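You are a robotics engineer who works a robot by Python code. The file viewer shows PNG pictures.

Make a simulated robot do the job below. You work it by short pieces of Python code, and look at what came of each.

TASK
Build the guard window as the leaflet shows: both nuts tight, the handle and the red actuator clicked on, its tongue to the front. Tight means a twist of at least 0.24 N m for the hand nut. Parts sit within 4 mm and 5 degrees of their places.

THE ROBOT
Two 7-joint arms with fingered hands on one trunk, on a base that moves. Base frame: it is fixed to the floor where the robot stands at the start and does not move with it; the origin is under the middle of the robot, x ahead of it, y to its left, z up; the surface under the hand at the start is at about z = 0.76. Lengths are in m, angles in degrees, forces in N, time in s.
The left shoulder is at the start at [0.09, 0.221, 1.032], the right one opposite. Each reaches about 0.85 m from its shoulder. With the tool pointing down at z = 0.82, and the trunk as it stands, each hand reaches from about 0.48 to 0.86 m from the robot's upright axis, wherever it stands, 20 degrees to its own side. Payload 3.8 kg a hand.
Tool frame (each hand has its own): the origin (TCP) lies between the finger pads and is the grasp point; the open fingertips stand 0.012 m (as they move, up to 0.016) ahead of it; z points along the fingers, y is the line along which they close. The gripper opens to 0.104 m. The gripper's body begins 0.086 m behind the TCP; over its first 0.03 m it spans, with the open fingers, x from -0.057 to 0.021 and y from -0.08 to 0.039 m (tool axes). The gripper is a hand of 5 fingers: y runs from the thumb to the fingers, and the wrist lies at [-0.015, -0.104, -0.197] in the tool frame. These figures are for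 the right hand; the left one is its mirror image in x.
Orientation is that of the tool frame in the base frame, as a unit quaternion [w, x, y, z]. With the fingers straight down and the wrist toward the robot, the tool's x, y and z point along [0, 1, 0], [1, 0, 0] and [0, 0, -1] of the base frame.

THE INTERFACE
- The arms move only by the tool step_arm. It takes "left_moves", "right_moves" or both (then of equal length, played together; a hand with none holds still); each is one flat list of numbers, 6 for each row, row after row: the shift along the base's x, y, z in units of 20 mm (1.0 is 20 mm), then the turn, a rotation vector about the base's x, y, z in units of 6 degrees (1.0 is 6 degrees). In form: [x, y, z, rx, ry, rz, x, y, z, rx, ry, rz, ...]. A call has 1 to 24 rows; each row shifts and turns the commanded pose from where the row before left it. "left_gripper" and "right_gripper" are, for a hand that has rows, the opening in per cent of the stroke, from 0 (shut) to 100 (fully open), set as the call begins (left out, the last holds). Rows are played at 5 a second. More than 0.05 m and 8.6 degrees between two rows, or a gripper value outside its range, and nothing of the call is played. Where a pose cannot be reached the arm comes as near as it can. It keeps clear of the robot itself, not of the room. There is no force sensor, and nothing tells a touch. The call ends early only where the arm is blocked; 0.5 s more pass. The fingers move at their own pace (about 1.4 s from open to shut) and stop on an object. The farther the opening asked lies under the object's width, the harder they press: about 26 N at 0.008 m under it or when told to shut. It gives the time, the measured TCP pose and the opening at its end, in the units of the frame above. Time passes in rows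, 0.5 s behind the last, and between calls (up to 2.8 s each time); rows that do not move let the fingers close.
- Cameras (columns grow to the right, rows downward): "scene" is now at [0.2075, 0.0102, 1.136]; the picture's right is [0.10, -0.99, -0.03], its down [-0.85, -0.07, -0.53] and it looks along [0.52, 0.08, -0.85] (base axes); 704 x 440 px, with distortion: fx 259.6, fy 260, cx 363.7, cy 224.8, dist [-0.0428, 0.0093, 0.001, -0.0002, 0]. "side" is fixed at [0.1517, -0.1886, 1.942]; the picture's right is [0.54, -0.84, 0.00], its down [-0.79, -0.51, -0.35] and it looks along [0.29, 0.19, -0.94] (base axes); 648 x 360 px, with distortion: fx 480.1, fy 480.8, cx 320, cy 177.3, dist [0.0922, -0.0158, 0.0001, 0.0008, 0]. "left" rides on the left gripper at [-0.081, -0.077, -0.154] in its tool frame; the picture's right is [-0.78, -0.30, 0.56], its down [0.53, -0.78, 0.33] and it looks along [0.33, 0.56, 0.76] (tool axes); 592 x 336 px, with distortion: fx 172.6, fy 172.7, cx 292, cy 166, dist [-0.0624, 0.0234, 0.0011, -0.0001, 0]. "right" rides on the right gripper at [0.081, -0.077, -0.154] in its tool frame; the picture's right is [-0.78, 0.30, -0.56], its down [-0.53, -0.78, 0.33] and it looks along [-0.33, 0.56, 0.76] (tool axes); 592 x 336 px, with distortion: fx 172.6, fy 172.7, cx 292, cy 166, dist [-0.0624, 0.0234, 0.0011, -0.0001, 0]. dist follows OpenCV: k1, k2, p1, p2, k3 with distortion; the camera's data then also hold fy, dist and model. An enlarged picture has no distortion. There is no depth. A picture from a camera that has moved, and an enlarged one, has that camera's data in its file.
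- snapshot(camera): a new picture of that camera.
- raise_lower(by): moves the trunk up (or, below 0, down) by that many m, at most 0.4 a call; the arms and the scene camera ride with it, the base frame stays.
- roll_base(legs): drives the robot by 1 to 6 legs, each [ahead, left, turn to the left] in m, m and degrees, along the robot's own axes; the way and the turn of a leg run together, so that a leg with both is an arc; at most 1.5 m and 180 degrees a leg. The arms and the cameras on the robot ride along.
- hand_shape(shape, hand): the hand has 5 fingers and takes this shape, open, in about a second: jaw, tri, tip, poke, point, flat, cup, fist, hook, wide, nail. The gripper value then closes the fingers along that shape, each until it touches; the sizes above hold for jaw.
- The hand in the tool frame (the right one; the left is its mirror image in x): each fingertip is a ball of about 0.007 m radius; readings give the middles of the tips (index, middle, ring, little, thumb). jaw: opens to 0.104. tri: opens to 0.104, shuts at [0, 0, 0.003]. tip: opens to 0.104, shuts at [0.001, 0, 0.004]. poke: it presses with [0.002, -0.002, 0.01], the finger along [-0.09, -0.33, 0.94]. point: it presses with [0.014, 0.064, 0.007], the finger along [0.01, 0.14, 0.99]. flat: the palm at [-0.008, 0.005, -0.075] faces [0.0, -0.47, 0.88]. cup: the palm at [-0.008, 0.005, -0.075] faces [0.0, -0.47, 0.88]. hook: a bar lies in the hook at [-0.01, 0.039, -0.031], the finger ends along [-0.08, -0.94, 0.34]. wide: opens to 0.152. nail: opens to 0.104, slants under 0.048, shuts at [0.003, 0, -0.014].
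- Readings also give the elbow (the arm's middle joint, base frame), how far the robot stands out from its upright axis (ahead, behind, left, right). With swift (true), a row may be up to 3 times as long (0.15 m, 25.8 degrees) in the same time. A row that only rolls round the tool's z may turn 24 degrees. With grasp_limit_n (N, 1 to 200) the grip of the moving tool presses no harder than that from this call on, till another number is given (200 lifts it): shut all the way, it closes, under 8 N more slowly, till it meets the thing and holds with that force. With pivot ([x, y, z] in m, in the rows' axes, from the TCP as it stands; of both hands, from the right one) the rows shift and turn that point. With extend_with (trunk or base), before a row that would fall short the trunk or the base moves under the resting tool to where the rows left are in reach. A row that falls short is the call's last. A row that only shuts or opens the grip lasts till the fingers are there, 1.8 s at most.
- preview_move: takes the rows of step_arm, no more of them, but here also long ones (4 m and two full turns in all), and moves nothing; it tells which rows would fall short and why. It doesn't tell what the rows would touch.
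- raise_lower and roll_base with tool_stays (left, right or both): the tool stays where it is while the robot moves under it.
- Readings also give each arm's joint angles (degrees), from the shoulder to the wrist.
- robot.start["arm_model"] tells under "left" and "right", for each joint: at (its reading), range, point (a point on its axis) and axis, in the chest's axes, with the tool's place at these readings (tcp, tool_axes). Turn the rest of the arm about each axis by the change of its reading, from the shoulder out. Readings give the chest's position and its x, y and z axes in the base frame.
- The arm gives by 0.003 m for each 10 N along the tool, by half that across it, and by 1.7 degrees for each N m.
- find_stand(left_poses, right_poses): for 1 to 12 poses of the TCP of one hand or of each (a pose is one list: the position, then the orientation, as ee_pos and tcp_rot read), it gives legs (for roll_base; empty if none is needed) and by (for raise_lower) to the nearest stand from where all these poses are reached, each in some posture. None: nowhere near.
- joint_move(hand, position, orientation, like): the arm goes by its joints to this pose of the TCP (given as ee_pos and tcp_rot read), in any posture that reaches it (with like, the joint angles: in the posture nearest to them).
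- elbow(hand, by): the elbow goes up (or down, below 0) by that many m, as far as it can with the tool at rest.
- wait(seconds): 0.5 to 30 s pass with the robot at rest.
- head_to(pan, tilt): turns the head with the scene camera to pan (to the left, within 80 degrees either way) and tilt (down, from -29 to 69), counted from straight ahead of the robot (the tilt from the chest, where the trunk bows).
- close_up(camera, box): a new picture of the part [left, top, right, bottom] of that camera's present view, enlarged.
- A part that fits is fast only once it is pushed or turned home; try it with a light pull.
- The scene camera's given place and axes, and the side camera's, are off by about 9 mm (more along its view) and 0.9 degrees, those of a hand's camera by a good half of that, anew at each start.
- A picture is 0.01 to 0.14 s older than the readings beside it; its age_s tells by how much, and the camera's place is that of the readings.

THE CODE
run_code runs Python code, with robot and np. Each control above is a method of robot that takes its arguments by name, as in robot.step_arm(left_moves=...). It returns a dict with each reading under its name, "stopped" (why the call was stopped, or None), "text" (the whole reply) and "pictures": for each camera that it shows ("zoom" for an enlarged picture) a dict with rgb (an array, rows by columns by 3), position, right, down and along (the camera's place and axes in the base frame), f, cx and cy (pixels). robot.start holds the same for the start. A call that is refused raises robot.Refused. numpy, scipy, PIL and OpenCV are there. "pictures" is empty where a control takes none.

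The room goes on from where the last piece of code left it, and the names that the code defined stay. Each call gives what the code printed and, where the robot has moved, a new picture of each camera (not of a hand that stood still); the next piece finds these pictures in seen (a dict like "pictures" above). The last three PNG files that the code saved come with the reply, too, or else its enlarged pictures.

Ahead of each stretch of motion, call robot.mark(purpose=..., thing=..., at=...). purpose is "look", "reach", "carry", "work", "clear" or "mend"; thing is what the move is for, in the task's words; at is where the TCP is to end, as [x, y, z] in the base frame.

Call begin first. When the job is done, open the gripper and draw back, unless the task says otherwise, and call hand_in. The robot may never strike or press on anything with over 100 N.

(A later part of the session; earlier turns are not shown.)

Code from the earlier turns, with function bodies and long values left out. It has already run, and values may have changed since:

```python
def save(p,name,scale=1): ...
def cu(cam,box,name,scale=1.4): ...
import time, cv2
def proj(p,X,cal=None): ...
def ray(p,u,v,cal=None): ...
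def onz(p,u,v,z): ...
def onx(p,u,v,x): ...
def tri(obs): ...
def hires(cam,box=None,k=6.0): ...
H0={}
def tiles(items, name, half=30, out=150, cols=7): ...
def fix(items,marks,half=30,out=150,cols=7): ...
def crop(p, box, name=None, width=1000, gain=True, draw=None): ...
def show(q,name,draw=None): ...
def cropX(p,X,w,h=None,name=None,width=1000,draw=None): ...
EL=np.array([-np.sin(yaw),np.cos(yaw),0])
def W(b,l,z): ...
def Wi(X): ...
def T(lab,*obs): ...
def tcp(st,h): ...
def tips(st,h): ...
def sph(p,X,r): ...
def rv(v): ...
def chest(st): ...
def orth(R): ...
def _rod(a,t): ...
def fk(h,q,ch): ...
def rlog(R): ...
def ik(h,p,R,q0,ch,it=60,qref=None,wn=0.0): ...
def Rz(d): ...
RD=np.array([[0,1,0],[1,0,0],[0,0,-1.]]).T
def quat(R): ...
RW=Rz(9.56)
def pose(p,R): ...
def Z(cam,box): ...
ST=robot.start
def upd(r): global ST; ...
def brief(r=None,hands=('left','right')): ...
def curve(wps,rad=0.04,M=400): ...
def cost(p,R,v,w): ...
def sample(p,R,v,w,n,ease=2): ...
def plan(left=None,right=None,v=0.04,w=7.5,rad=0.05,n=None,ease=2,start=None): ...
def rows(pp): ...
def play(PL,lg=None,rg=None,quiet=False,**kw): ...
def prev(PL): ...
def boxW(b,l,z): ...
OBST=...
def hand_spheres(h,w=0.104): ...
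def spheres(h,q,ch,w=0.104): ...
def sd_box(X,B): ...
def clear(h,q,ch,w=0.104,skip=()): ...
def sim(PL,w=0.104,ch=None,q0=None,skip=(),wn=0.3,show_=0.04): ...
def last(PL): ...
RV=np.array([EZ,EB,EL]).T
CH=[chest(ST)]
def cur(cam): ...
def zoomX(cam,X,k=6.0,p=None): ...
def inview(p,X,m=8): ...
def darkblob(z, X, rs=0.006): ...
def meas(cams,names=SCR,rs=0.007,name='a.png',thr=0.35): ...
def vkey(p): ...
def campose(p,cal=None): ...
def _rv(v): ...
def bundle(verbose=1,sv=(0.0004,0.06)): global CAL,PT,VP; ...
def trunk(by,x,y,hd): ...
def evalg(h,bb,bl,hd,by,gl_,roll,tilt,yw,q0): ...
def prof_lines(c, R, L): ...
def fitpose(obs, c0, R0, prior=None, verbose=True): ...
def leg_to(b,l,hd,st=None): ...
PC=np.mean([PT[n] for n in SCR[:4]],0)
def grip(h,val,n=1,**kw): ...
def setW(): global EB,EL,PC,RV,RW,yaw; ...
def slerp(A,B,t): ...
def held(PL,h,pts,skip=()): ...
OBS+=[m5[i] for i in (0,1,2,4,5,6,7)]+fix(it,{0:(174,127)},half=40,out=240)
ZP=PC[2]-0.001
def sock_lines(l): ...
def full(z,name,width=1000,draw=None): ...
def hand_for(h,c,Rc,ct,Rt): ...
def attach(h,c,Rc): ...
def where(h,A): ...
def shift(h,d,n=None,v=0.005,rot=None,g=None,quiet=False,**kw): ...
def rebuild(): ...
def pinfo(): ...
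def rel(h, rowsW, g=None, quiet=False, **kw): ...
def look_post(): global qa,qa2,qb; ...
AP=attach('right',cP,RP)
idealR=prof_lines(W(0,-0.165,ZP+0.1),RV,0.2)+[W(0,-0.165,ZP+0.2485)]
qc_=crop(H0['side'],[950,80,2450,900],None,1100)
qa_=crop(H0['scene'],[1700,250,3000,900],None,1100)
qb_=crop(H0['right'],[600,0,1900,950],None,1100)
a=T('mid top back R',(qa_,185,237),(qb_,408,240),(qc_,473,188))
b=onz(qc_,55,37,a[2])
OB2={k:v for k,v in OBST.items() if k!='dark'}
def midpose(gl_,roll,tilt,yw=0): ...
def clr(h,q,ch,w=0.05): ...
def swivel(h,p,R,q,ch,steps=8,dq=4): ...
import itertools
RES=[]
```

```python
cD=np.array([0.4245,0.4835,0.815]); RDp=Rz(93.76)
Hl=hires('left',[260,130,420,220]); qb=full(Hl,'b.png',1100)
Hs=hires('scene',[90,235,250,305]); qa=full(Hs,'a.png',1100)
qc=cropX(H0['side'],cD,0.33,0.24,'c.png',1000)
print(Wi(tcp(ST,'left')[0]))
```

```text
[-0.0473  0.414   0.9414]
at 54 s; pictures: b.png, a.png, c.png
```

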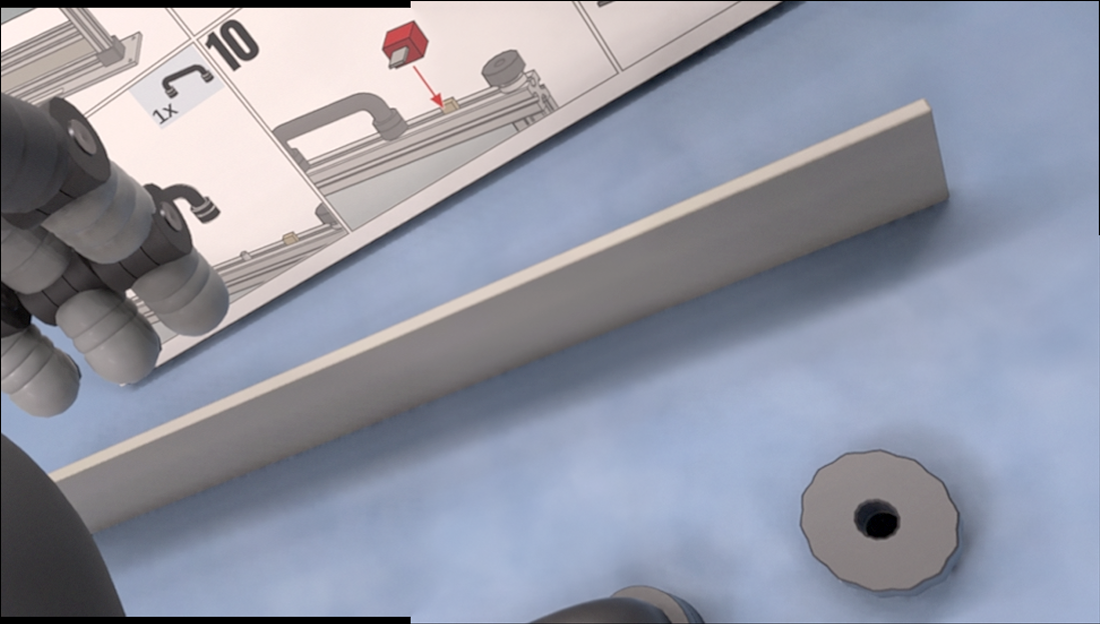

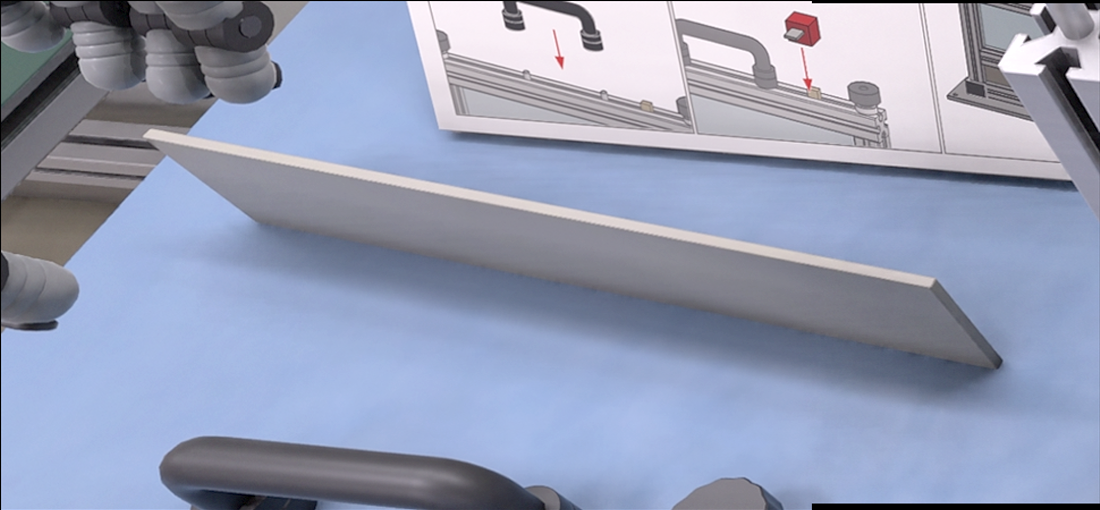

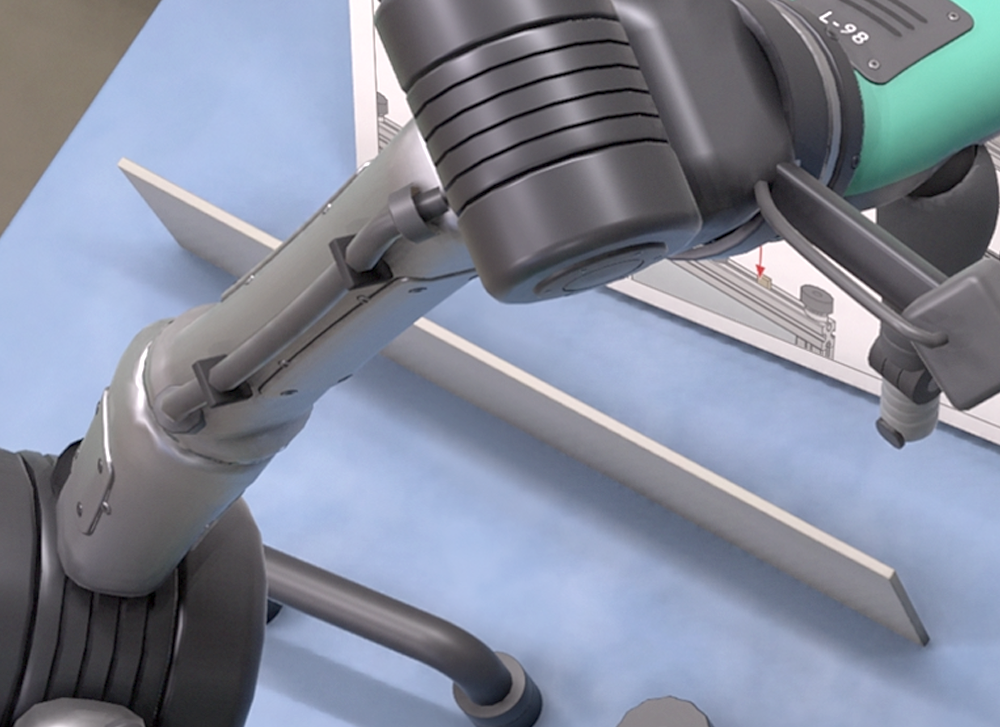

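```python
q0a=crop(H0['scene'],[0,1100,1500,1750],None,1100); q0b=crop(H0['left'],[100,1400,1100,2065],None,1000)
a=T('L',(qa,146,133),(qc,120,163),(q0a,127,103),(q0b,96,476)); b=T('R',(qa,933,283),(qb,926,106),(qc,891,573),(q0a,910,104),(q0b,705,157))
T('Rb',(qa,999,365),(qb,948,197),(qc,927,641),(q0a,991,188),(q0b,762,146))
f_=T('f',(qa,930,288),(qb,930,112),(qc,888,577)); b_=T('b',(qa,936,279),(qb,923,99),(qc,894,569)); print(np.linalg.norm(f_-b_))
cD=(a+b)/2; axD=(a-b)/np.linalg.norm(a-b); yD=np.degrees(np.arctan2(axD[1],axD[0]))-90; print(cD,yD,np.linalg.norm(a-b))
OBS+=[['nL',qb,877,519,1.5]]
RG=Rz(yD)@RD; gD=cD-0.006*axD+[0,0,-0.012]
pr_,Rr=tcp(ST,'right')
P1=plan(left=[(gD+[0,0,0.075],RG),(gD+[0,0,0.035],RG)],right=[(pr_-0.06*EL,Rr),(W(0.0,-0.28,0.975),Rr)],v=0.03,rad=0.03); q1=sim(P1,{'left':0.035,'right':0.06}); prev(P1)
P2=plan(left=[(gD,RG)],start=last(P1)); q2=sim(P2,0.03,None,q1)
RI=RW@RD
P3=plan(left=[(gD+[0,0,0.2],RG),(W(0,0.36,1.085),slerp(RG,RI,0.5)),(W(0,-0.006,1.085),RI),(W(0,-0.006,1.025),RI),(W(0,-0.006,0.833),RI)],start=last(P2)); q3=sim(P3,0.004,None,q2)
PP=plan(left=[(gD,RG),(gD+[0,0,0.2],RG),(W(0,0.36,1.085),slerp(RG,RI,0.5)),(W(0,-0.006,1.085),RI),(W(0,-0.006,1.025),RI),(W(0,-0.006,0.833),RI)]); prev(PP)
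```

```text
L [0.4136 0.6394 0.8159] W [ 38.6496 586.7605 815.8654] [0.17, 0.62, 0.1, 0.57]
R [0.4347 0.3287 0.8147] W [  7.6205 276.8272 814.6535] [0.22, 0.51, 0.34, 0.46, 0.27]
Rb [0.4344 0.3286 0.7597] W [  7.2963 276.764  759.6629] [0.07, 1.33, 0.72, 0.43, 0.18]
f [0.433  0.3288 0.8142] W [  5.9553 277.1889 814.2434] [0.19, 0.42, 0.44]
b [0.4364 0.3288 0.8144] W [  9.3394 276.7129 814.3917] [0.19, 0.24, 0.34]
0.0034206543563780395
[0.4242 0.4841 0.8153] 3.878543013568347 0.3114850016252088
left n 7 ikerr 0.0 qend [-17.  45.  34. 107.  62. -67. -17.] margin [ 43.  60.  93.  17. 101.  27. 155.] {'dark': (np.float64(0.02), 'hand', 7)}
right n 7 ikerr 0.0 qend [-16.  17.  27. 121. 108. -66.  11.] margin [ 47.  39. 120.  23.  55.  49. 161.] {'toprail': (np.float64(0.025), 'wrist', 2), 'postR': (np.float64(0.01), 'hand', 0), 'studR': (np.float64(0.021), 'hand', 0)}
7 rows; every row is in reach
left fingertips at the last pose, as now bent (base frame): [[0.457, 0.474, 0.834], [0.456, 0.491, 0.834], [0.455, 0.507, 0.838], [0.457, 0.522, 0.85], [0.39, 0.476, 0.835]]
right fingertips at the last pose, as now bent (base frame): [[0.532, -0.216, 0.979], [0.534, -0.216, 0.962], [0.535, -0.22, 0.947], [0.535, -0.234, 0.931], [0.496, -0.222, 0.971]]
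left n 3 ikerr 0.0 qend [-16.  42.  31. 104.  60. -64. -20.] margin [ 49.  65. 112.  37. 102.  48. 152.] {'table': (np.float64(0.029), 'hand', 3), 'leaflet': (np.float64(0.039), 'hand', 3), 'dark': (np.float64(0.012), 'hand', 2), 'handle': (np.float64(0.035), 'hand', 3)}
left n 25 ikerr 0.0211 qend [-64. 147.  45. 134.  37. -64. 120.] margin [ 2.  0. 86.  2. 74. 24. 52.] {'table': (np.float64(0.029), 'hand', 0), 'base': (np.float64(0.025), 'hand', 25), 'dark': (np.float64(-0.001), 'hand', 0)}
28 rows; left hand would fall short: row 23, 24 (row 23: joint 1, 2 at its end (1 is at the shoulder); short by 0.01 m and 0.0 degrees; another posture of the arm reaches the last pose; with extend_with the robot looks for a place from which the rows are in reach)
left fingertips at the last pose, as now bent (base frame): [[0.507, 0.048, 0.829], [0.504, 0.065, 0.829], [0.501, 0.081, 0.833], [0.502, 0.096, 0.845], [0.44, 0.043, 0.83]]
at 54 s; pictures: scene, side
```

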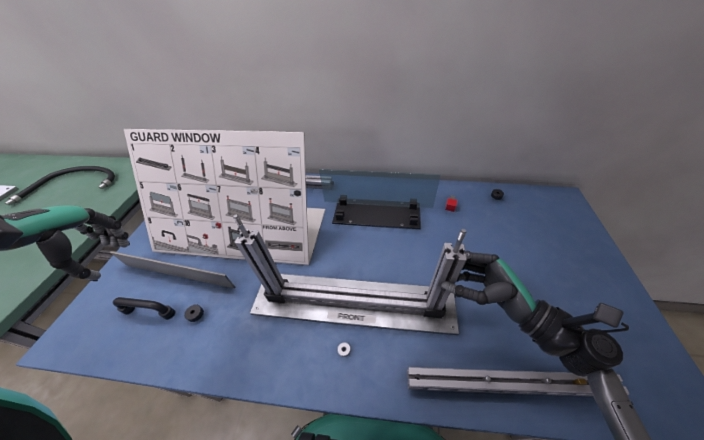

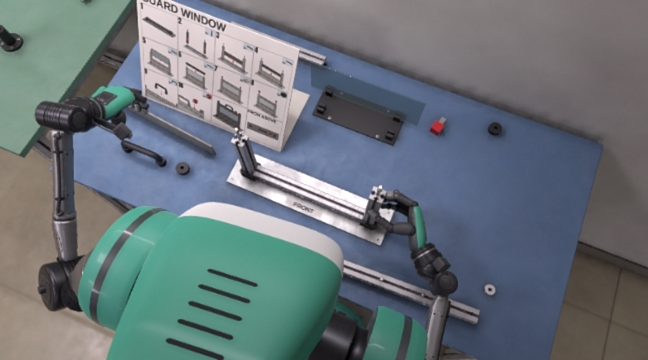

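```python
bx,by_,bh=ST['robot x, y, heading']
for up in (0.1,0.15,0.2):
    ch=trunk(0.12+up,bx,by_,bh)
    s={'left':(gD+[0,0,up],RG)}
    q,_,_=ik('left',*s['left'],q2['left'],ch)
    P3=plan(left=[(W(0,0.38,1.08),slerp(RG,RI,0.5)),(W(0,-0.006,1.08),RI),(W(0,-0.006,1.02),RI)],start=s); q3=sim(P3,0.004,ch,{'left':q},wn=0.0)
    print(Wi(fk('left',q3['left'],ch)[2][3]))
    P4=plan(left=[(W(0,-0.006,0.833),RI)],start=last(P3)); q4=sim(P4,0.004,ch,q3,wn=0.0)
    print(Wi(fk('left',q4['left'],ch)[2][3]))
```

```text
left n 18 ikerr 0.0 qend [  36.   33.  -51.  132.   20. -103.   61.] margin [ 50.  54.  96.   4. 103.   5. 111.] {}
[-0.2084  0.2892  1.0787]
left n 7 ikerr 0.0 qend [ 22.  36. -63. 114.   2. -76.  68.] margin [ 88.  56.  84.  12. 144.  12. 104.] {'base': (np.float64(0.019), 'hand', 7)}
[-0.2646  0.2963  1.0474]
left n 17 ikerr 0.0 qend [ 21.  29. -46. 129.   7. -97.  53.] margin [ 49.  50. 101.   5. 106.  10. 119.] {}
[-0.2569  0.2697  1.0858]
left n 7 ikerr 0.0 qend [ 11.  29. -54. 105.  -6. -68.  61.] margin [ 77.  52.  93.  15. 157.  18. 111.] {'base': (np.float64(0.019), 'hand', 7)}
[-0.3043  0.2682  1.0674]
left n 15 ikerr 0.0 qend [  9.  23. -40. 125.  -3. -89.  45.] margin [ 46.  44. 107.   8. 106.  17. 127.] {}
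[-0.3083  0.2426  1.106 ]
left n 7 ikerr 0.0 qend [  3.  21. -46.  96. -13. -59.  55.] margin [ 69.  44. 101.  19. 151.  26. 117.] {'base': (np.float64(0.019), 'hand', 7)}
[-0.3381  0.2314  1.0969]
at 54 s; pictures: none, as the robot has not moved
```

```python
robot.mark(purpose='clear',thing='second post',at=[float(x) for x in W(0.0,-0.27,0.92)])
r=grip('right',58)
pr_,Rr=tcp(ST,'right')
robot.mark(purpose='reach',thing='dark panel',at=[float(x) for x in gD])
P1=plan(left=[(gD+[0,0,0.075],RG),(gD+[0,0,0.032],RG)],right=[(pr_-0.06*EL+[0,0,0.008],Rr),(W(0.0,-0.27,0.925),Rr)],v=0.03,rad=0.03)
r=play(P1,lg=30); print(ST['left_fingertips'])
def box_lines(c,R,hx,hy,hz):
    V=lambda a,b,d: c+R@[a*hx,b*hy,d*hz]
    return [np.array([V(1,1,s),V(-1,1,s),V(-1,-1,s),V(1,-1,s),V(1,1,s)]) for s in(-1,1)]+[np.array([V(a,b,-1),V(a,b,1)]) for a in(-1,1) for b in(-1,1)]
cDp=cD-[0,0,0.0275]; RDp=Rz(yD)
qa=full(Z('left',[200,90,440,280]),'a.png',1100,box_lines(cDp,RDp,0.002,0.1558,0.0275)+[(sph(cur('left'),X,0.007),(0,255,0)) for X in tips(ST,'left')])
```

```text
t 55.1 stopped None base [0.108, -0.0776, 9.4] chest [0.1133, -0.0772, 1.1739] pitch 6.7
right [0.5052, -0.1109, 0.8965] [-0.503, 0.458, 0.563, 0.47] w 0.0587 q [-19.6, 19.2, 3.0, 117.3, 108.0, -45.2, -4.3] elb [0.1098, -0.4029, 0.9094]
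[[0.0057, 0.0369, 0.0044], [-0.0107, 0.0371, 0.0041], [-0.0273, 0.0376, -0.0003], [-0.0415, 0.0393, -0.012], [0.0008, -0.0378, 0.0028]]
t 56.9 stopped None base [0.108, -0.0776, 9.4] chest [0.1134, -0.0772, 1.1739] pitch 6.7
left [0.4248, 0.4786, 0.8341] [0.0, 0.682, 0.731, 0.001] w 0.0304 q [-9.8, 36.7, 35.7, 106.6, 55.8, -74.2, -22.3] elb [0.0458, 0.3244, 0.9512]
right [0.5174, -0.2119, 0.9234] [-0.501, 0.458, 0.564, 0.469] w 0.0594 q [-21.4, 24.7, 18.7, 114.8, 118.5, -56.5, -2.4] elb [0.1158, -0.4343, 0.9275]
left err mm [ 0.2101  0.528  -1.1361] deg [ 0.0837 -0.0783  0.0937]
right err mm [-0.9577 -0.1269 -1.6   ] deg [-0.2234 -0.1342  0.0024]
[[-0.0054, 0.0217, 0.0036], [0.0107, 0.0229, 0.004], [0.0263, 0.0233, 0.0004], [0.0416, 0.0251, -0.0122], [0.0002, -0.0231, 0.0036]]
at 57 s; pictures: scene, right, left, side, a.png
```

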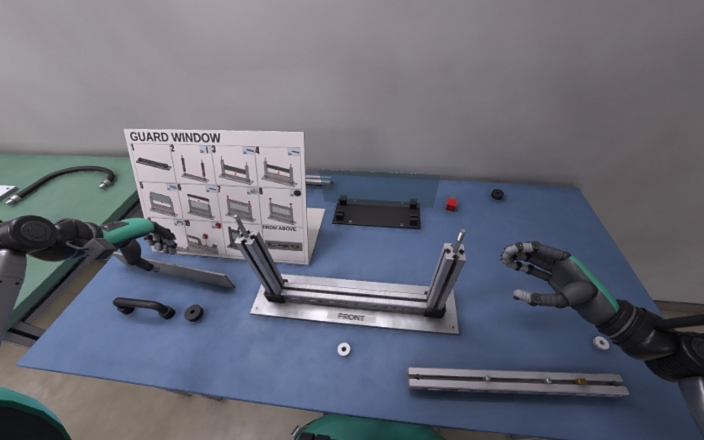

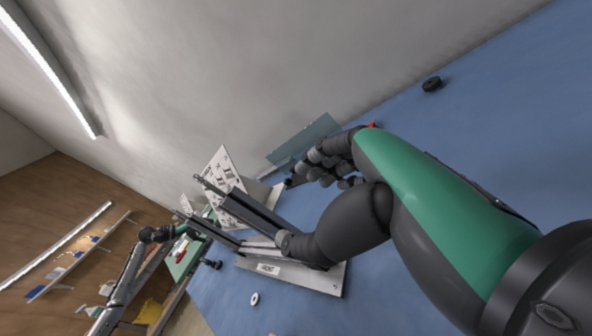

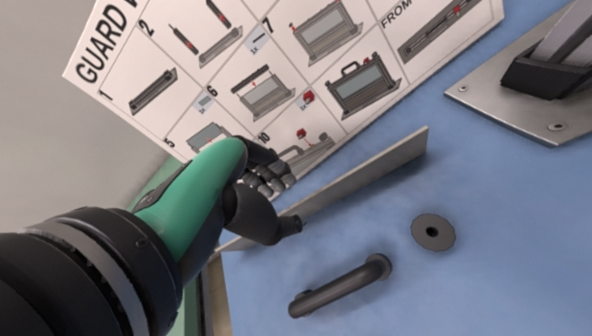

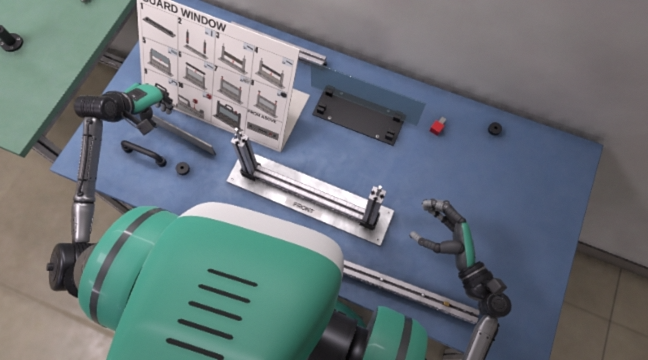

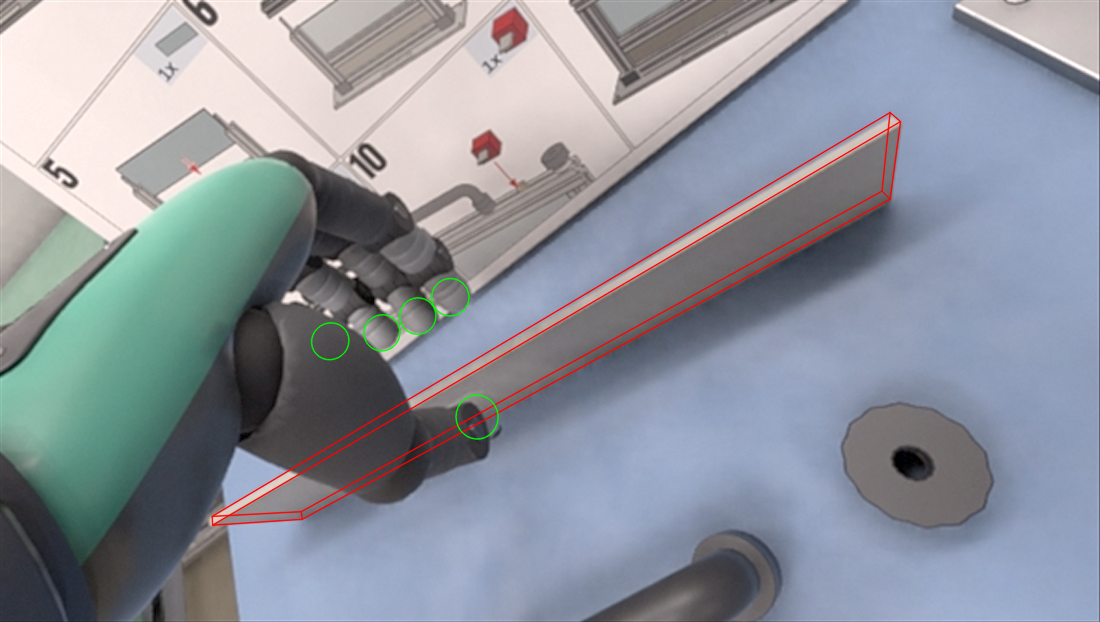

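```python
gD=cD-0.006*axD+[0,0,-0.0105]
r=play(plan(left=[(gD,RG)],v=0.012,ease=1))
qa=full(Z('left',[200,90,440,280]),'a.png',900,box_lines(cDp,RDp,0.002,0.1558,0.0275))
```

```text
t 58.1 stopped None base [0.108, -0.0776, 9.4] chest [0.1133, -0.0772, 1.1739] pitch 6.7
left [0.4216, 0.4775, 0.8045] [0.0, 0.682, 0.731, 0.001] w 0.0304 q [-10.6, 34.8, 34.1, 104.3, 54.7, -70.5, -24.6] elb [0.0413, 0.3163, 0.9444]
left err mm [-2.9899 -0.572  -0.2361] deg [ 0.0837 -0.0783  0.0937]
at 58 s; pictures: scene, left, side, a.png
```

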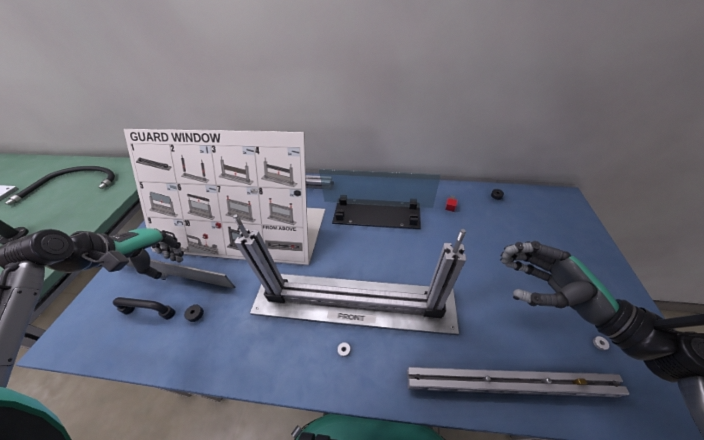

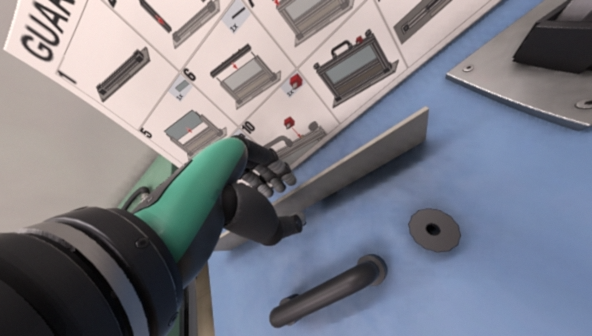

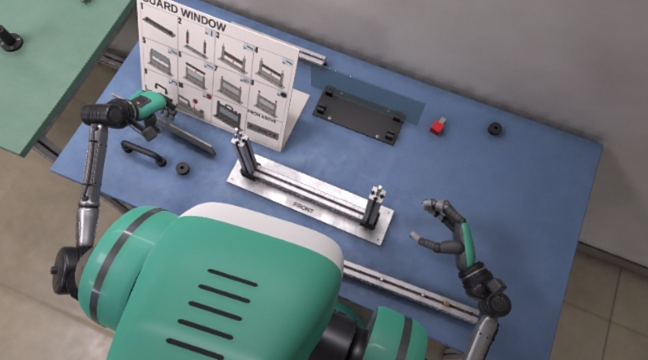

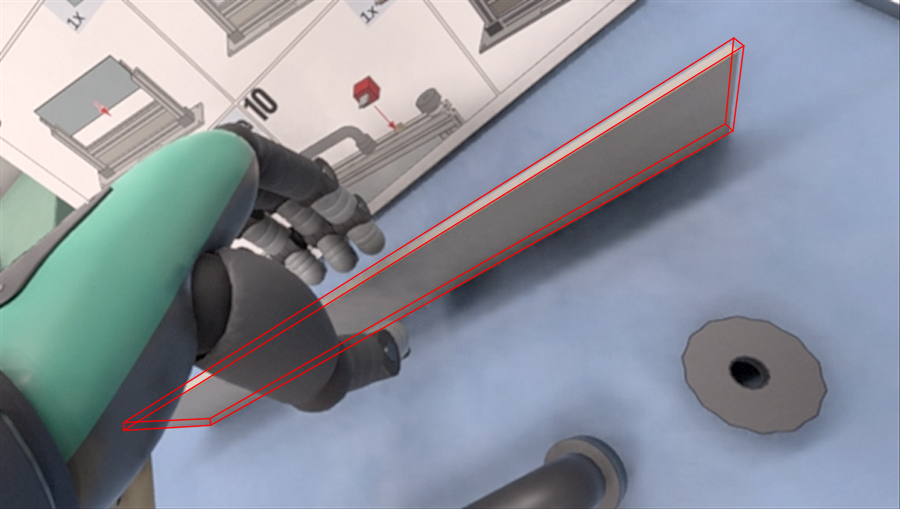

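```python
RCT={'left':orth(np.array([[-0.7758,-0.29715,0.5566],[0.535,-0.7775,0.3307],[0.3345,0.5544,0.7621]]).T),'right':orth(np.array([[-0.7758,0.29715,-0.5566],[-0.535,-0.7775,0.3307],[-0.3345,0.5544,0.7621]]).T)}
OFF={'left':np.array([-0.081,-0.077,-0.154]),'right':np.array([0.081,-0.077,-0.154])}
def tcp_pic(p,h):
    R=orth(np.array([p['right'],p['down'],p['along']],float).T)@RCT[h].T
    return np.array(p['position'])-R@OFF[h],R
tcp_read=tcp
for h in ('left','right'):
    a=tcp_pic(cur(h),h); b=tcp_read(ST,h); c=fk(h,ST[h+'_joint angles'],chest(ST)); print(h,a[0],b[0],c[0],np.degrees(rlog(a[1]@b[1].T)))
print(gD, list(ST['pictures']))
for lab,q in [('qa2',None)]: pass
```

```text
left [0.4248 0.4781 0.8037] [0.4216 0.4775 0.8045] [0.4227 0.4783 0.8055] [-0.0194 -0.1544  0.0207]
right [ 0.5177 -0.2135  0.9235] [ 0.5175 -0.2118  0.9234] [ 0.5175 -0.2119  0.9241] [-0.1216  0.0855 -0.0246]
[0.4246 0.4781 0.8047] []
at 58 s; pictures: none, as the robot has not moved
```

```python
_TC={}
def tcp(st,h):
    if st is not ST: return tcp_read(st,h)
    k=(h,st['time'])
    if k not in _TC:
        p=st['pictures'].get(h) if st.get('pictures') else None
        _TC[k]=tcp_pic(p or cur(h),h)
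    return _TC[k][0].copy(),_TC[k][1].copy()
r=grip('left',0); print(tcp(ST,'left')[0], list(r['pictures']))
qa=full(Z('left',[200,90,440,280]),'a.png',900,box_lines(cDp,RDp,0.002,0.1558,0.0275))
qb=full(Z('scene',[90,225,250,305]),'b.png',900,box_lines(cDp,RDp,0.002,0.1558,0.0275))
```

```text
t 60.1 stopped None base [0.108, -0.0776, 9.4] chest [0.1133, -0.0772, 1.1739] pitch 6.7
left [0.4216, 0.4774, 0.8044] [0.001, 0.682, 0.731, 0.001] w 0.0001 q [-10.6, 34.8, 34.1, 104.3, 54.8, -70.5, -24.6] elb [0.0413, 0.3163, 0.9444]
[[-0.0071, 0.0071, 0.0052], [0.011, 0.0046, 0.0028], [0.0283, 0.0011, -0.0008], [0.0428, 0.0024, -0.0124], [-0.001, -0.0083, 0.0019]]
[0.4249 0.478  0.8036] []
at 60 s; pictures: scene, left, side, a.png, b.png
```

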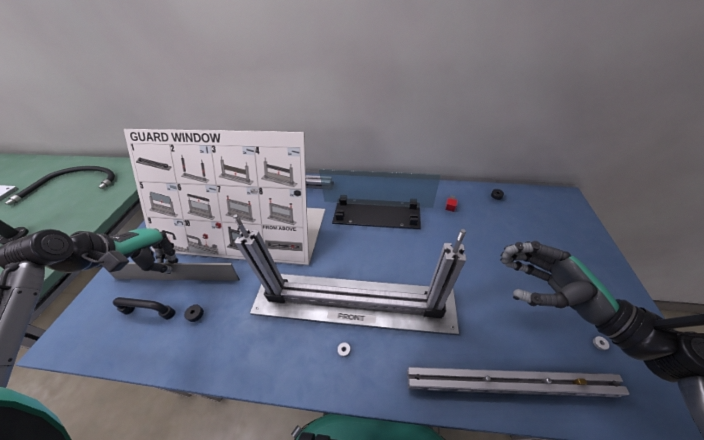

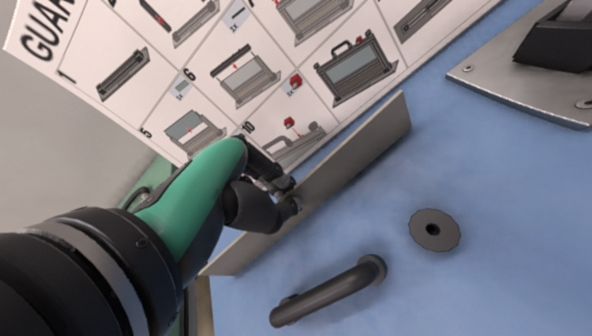

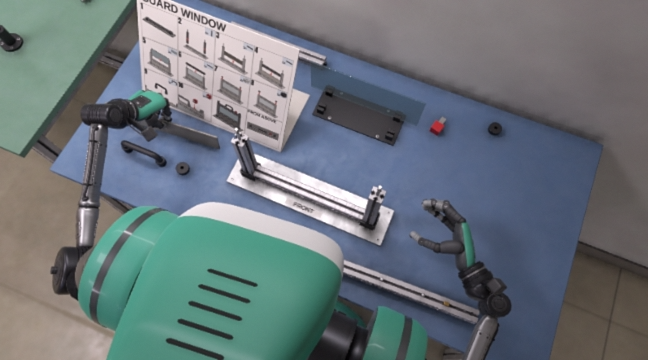

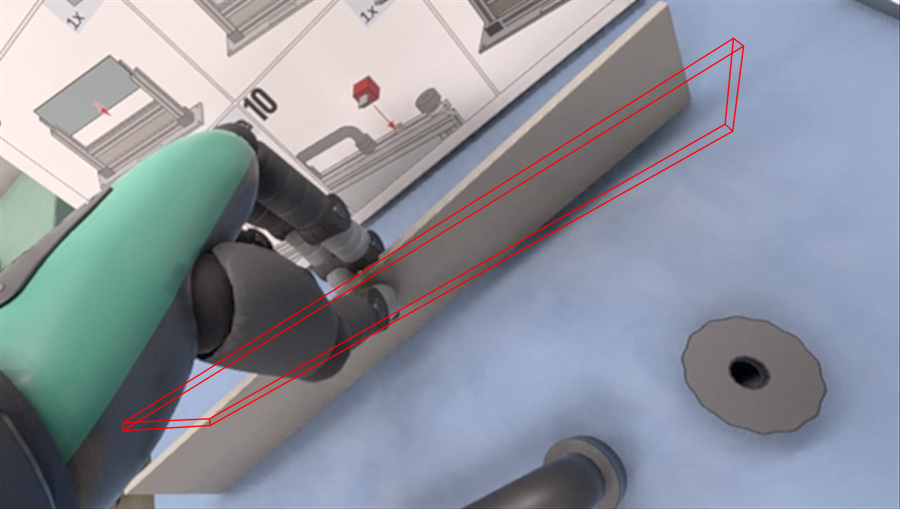

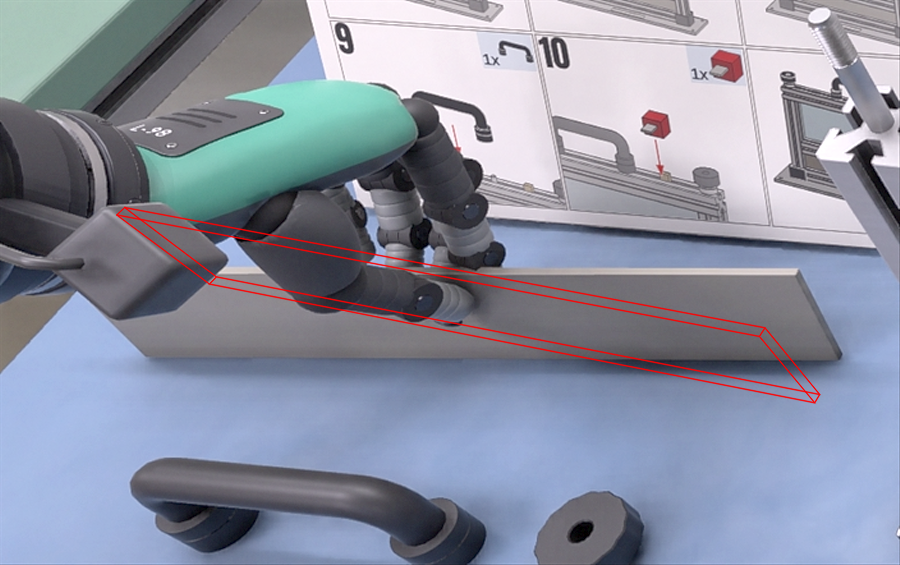

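```python
robot.mark(purpose='carry',thing='dark panel into the post slots',at=[float(x) for x in W(0,-0.006,0.835)])
r=upd(robot.raise_lower(by=0.16)); brief(); print(r['left_fingertips']); CH.append(chest(ST))
p,R=tcp(ST,'left')
Hl=hires('left',[180,70,440,300]); qa=full(Hl,'a.png',1000)
```

```text
t 62.6 stopped None base [0.108, -0.0776, 9.4] chest [0.0813, -0.0828, 1.3343] pitch 0.5
left [0.4242, 0.4765, 0.965] [0.002, 0.685, 0.729, 0.001] w 0.0001 q [-12.2, 39.6, 27.3, 98.6, 55.6, -67.0, -22.5] elb [0.032, 0.3309, 1.1153]
right [0.518, -0.2125, 1.083] [-0.503, 0.457, 0.564, 0.47] w 0.0594 q [-17.9, 17.0, 19.6, 109.3, 108.5, -63.5, 1.8] elb [0.1124, -0.4001, 1.0636]
[[-0.0076, 0.005, 0.0054], [0.0098, 0.0027, 0.0037], [0.0278, 0.0002, -0.0004], [0.0428, 0.0024, -0.0124], [-0.001, -0.0083, 0.0019]]
at 63 s; pictures: scene, right, left, side, a.png
```

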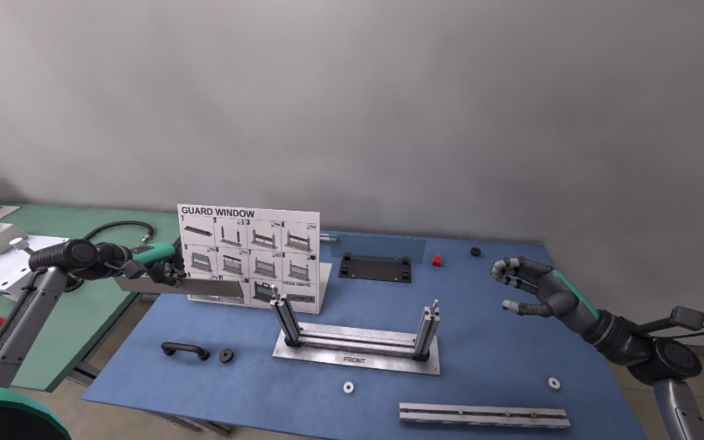

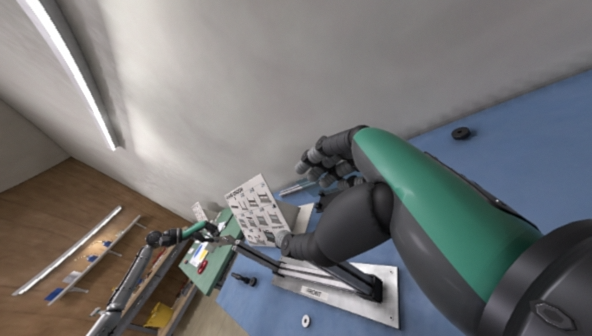

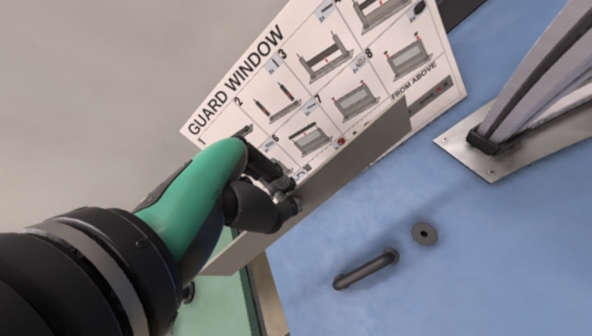

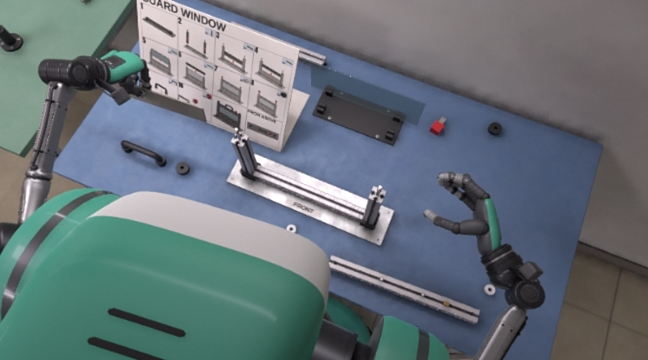

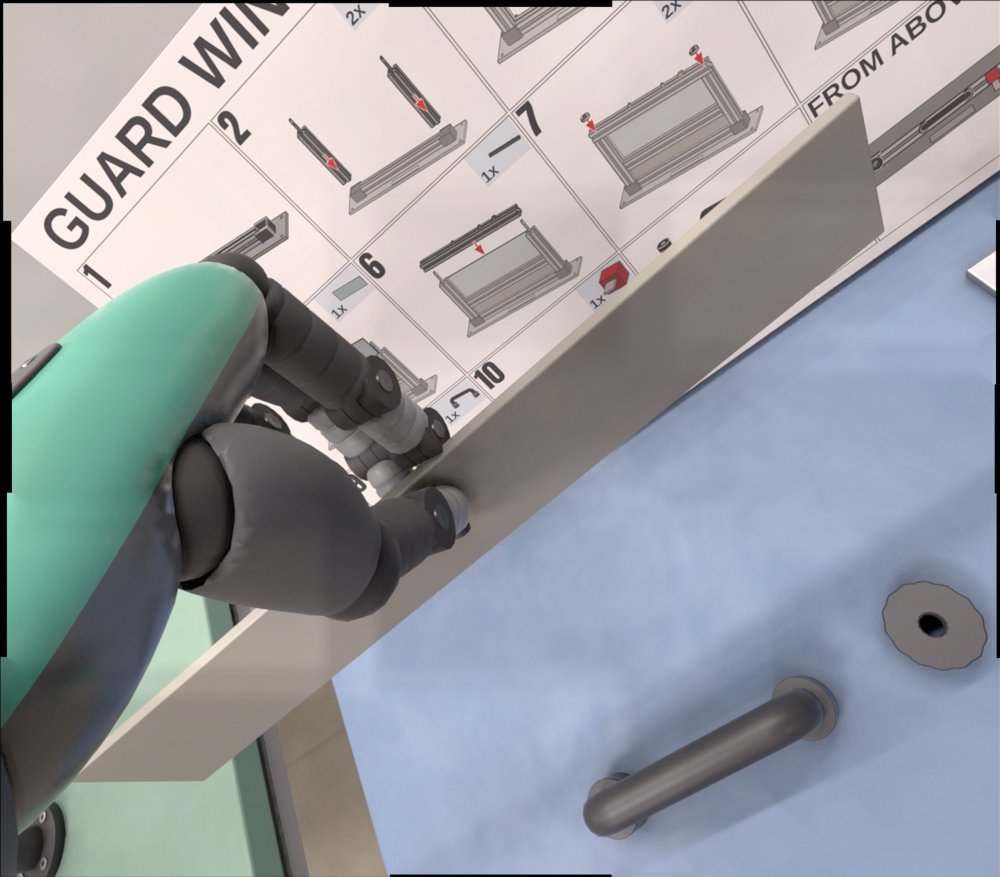

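```python
Hs=hires('scene',[105,255,260,320]); qb=full(Hs,'b.png',1100)
qc=full(Z('side',[90,45,230,135]),'c.png',900)
m7=meas(['scene','left','right'],rs=0.005)
```

```text
0 scene pFL 1.27 [-0.1 -0.2] | 1 scene pBL 0.8 [-7.4  3.2] | 2 scene pFR 1.26 [0.3 0.2] | 3 scene pBR 0.75 [-0.5 -0.4] | 4 scene rFL 0.93 [0.1 0.2] | 5 scene rFR 0.99 [0.  0.1] | 6 left pFL 1.17 [1.6 3.6] | 7 left pBL 1.29 [0.5 2.3] | 8 right pFL 0.65 [ 1.2 -3.1] | 9 right pBL 0.53 [ 0.7 -2.7] | 10 right pFR 1.25 [ 2.  -4.5] | 11 right pBR 1.28 [ 1.5 -2.8] | 12 right rFL 0.36 [ 0.8 -2.2] |
at 63 s; pictures: b.png, c.png, a.png
```

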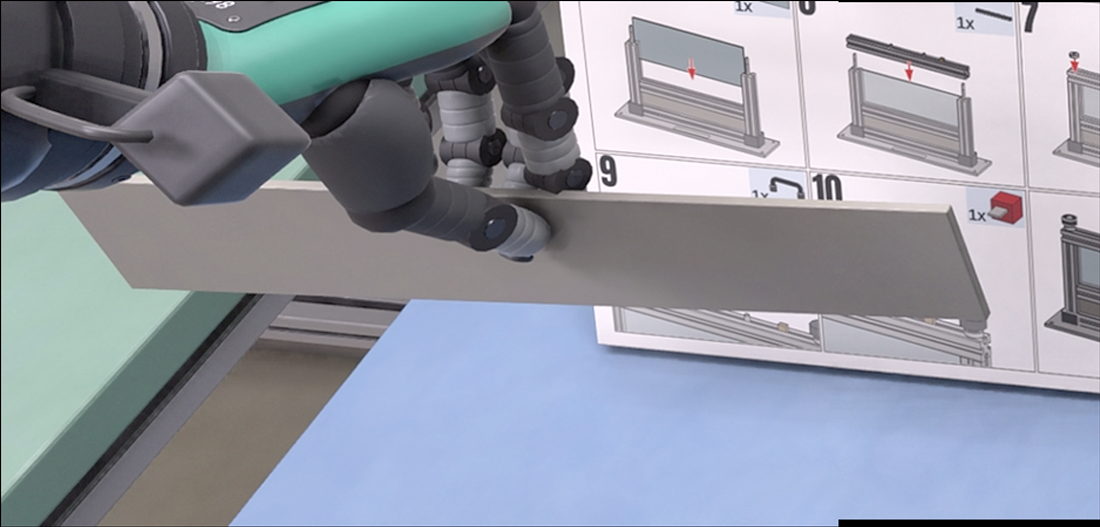

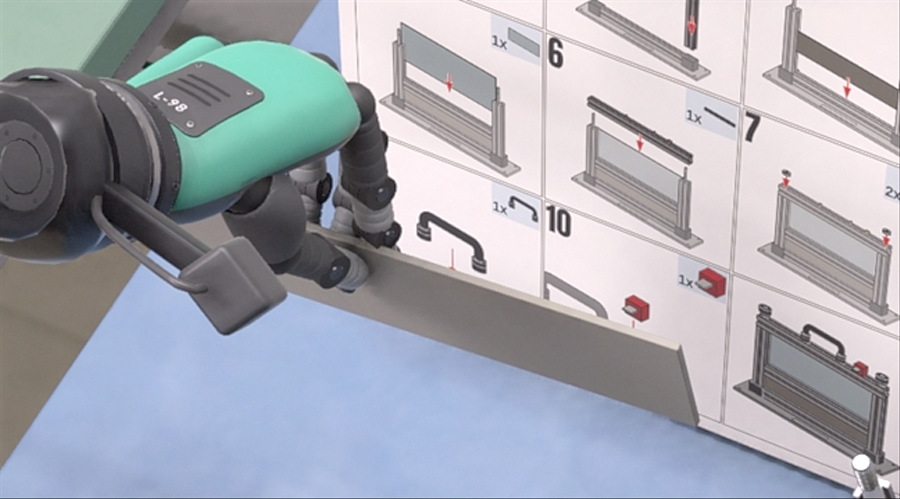

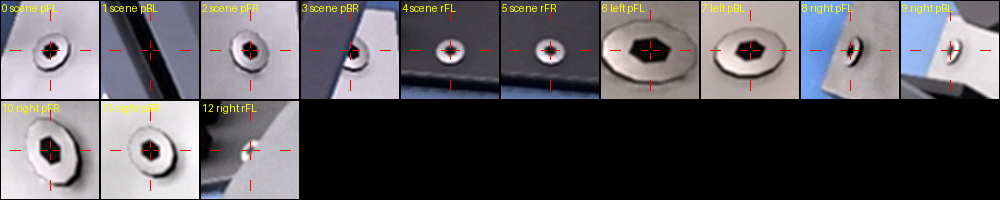

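```python
OBS+=[m7[i] for i in (0,2,4,5,6,7,10,11)]+[m7[8]+[1.2],m7[9]+[1.2]]; bundle(1); setW(); ZP=PC[2]-0.001
hx,hy,hz=0.002,0.1557,0.0275
ob=[((-hx,-hy,hz),qa,858,97),((-hx,-hy,-hz),qa,884,233),((-hx,hy,-hz),qa,204,779),((-hx,-hy,hz),qb,948,211),((-hx,-hy,-hz),qb,986,319),((-hx,hy,-hz),qb,132,288),((-hx,-hy,hz),qc,679,350),((-hx,-hy,-hz),qc,695,426)]
p,R=tcp(ST,'left'); cX,RX=fitpose(ob,p+[0,0.006,-0.016],Rz(13)); AX=attach('left',cX,RX); print(AX, np.degrees(RW.T@rlog(RX@RW.T)))
def panelpts(A,hx,hy,hz): return [A[0]+A[1]@[a*hx,y,b*hz] for a in(-1,1) for y in np.linspace(-hy,hy,32) for b in(-1,1)]
t_hi=hand_for('left',cX,RX,W(0,0,1.037+hz),RW); t_0=hand_for('left',cX,RX,W(0.0,0.40,1.045+hz),RW)
P3=plan(left=[t_0,hand_for('left',cX,RX,W(0,0.06,1.045+hz),RW),t_hi],rad=0.04); sim(P3,0.004,wn=0); prev(P3); held(P3,'left',panelpts(AX,hx,hy,hz))
```

```text
chi2 69.7 dof 186 maxres 0.9
scene [0.7 3.4 1.2] [ 0.25 -0.5   0.47]
side [ 1.  -4.1  1.6] [ 0.37 -0.09 -0.1 ]
left [ 1.3 -2.1 -3.5] [-0.22  0.14  0.16]
right [-3.8  0.  18.8] [ 0.   -0.41  0.03]
pBR [ 0.5448 -0.1394  0.7694] [1.3 0.5 0.5]
pFL [0.4022 0.2482 0.7695] [1.3 0.6 0.5]
rFL [0.6918 0.1319 0.7672] [1.4 0.5 0.6]
plate [0.4735 0.0544 0.7694] 0.40591198243732984 9.587790928353726
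d mm [-4.6247 -0.2662 -1.4695] deg [-0.3606  8.6812  1.1746] res mm [0.2 0.4 0.1 0.3 0.5 0.2 0.2 0.6]
(array([ 0.006 , -0.0043,  0.0174]), array([[ 0.184 ,  0.9829, -0.0025],
       [ 0.9712, -0.1814,  0.1546],
       [ 0.1515, -0.0309, -0.988 ]])) [1.3468 8.5858 4.5802]
left n 16 ikerr 0.0 qend [ 13.  23. -35. 138.   3. -94.  34.] margin [ 48.  46. 107.   0. 101.  21. 138.] {}
16 rows; every row is in reach
left fingertips at the last pose, as now bent (base frame): [[0.478, 0.042, 1.079], [0.476, 0.059, 1.081], [0.473, 0.077, 1.083], [0.474, 0.091, 1.095], [0.465, 0.048, 1.08]]
held {'studL': (0.02, 16), 'studR': (0.02, 16)}
at 63 s; pictures: scene, side
```

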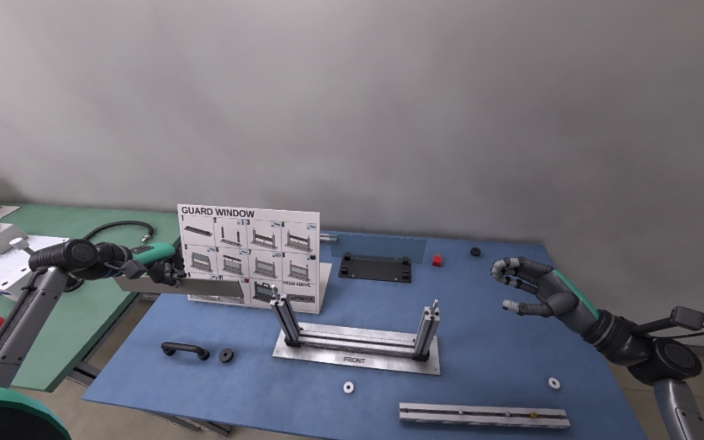

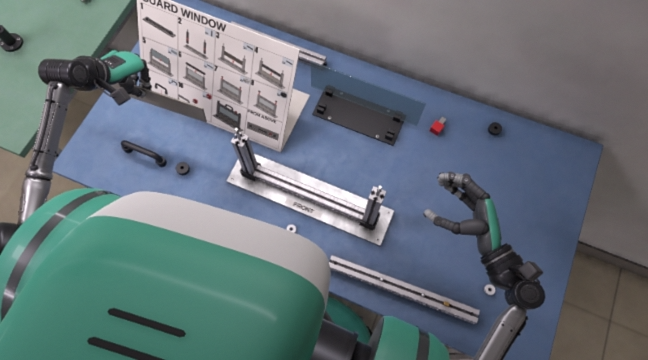

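```python
r=play(P3); print(r['left_fingertips'])
cX,RX=where('left',AX)
def xinfo(c=None,R=None,hy_=None,hz_=None):
    c=cX if c is None else c; R=RX if R is None else R; hy_=hy_ or hy; hz_=hz_ or hz
    print('bottom L',(Wi(c+R@[0,hy_,-hz_])*1000).round(1),'bottom R',(Wi(c+R@[0,-hy_,-hz_])*1000).round(1),'rot W',np.degrees(RW.T@rlog(R@RW.T)).round(2))
xinfo()
def posttop(l): return [(np.array([W(b,l+d,ZP+0.2) for b,d in [(.015,.015),(.015,-.015),(-.015,-.015),(-.015,.015),(.015,.015)]]),(0,255,0))]
dr=box_lines(cX,RX,hx,hy,hz)+posttop(0.165)+posttop(-0.165)
Hs=hires('scene',[245,255,470,340]); qb=full(Hs,'b.png',1200,dr)
Hl=hires('left',[180,70,440,300]); qa=full(Hl,'a.png',1000,dr)
```

```text
t 66.2 stopped None base [0.108, -0.0776, 9.4] chest [0.0814, -0.0837, 1.3363] pitch 0.5
left [0.4732, 0.0478, 1.0833] [0.056, 0.709, 0.701, 0.053] w 0.0001 q [11.0, 21.4, -34.3, 138.6, 1.6, -93.9, 32.4] elb [0.1428, 0.2408, 1.0676]
left err mm [-0.2008 -0.7023  0.8202] deg [-0.0866 -0.0604  0.1942]
[[-0.0067, 0.0051, 0.006], [0.0119, 0.0027, 0.0037], [0.0278, 0.0002, -0.0004], [0.0428, 0.0024, -0.0124], [-0.001, -0.0083, 0.0019]]
bottom L [  -0.8  155.  1037.6] bottom R [   0.2 -156.4 1038.1] rot W [-0.1  -0.05  0.19]
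at 66 s; pictures: scene, left, side, b.png, a.png
```

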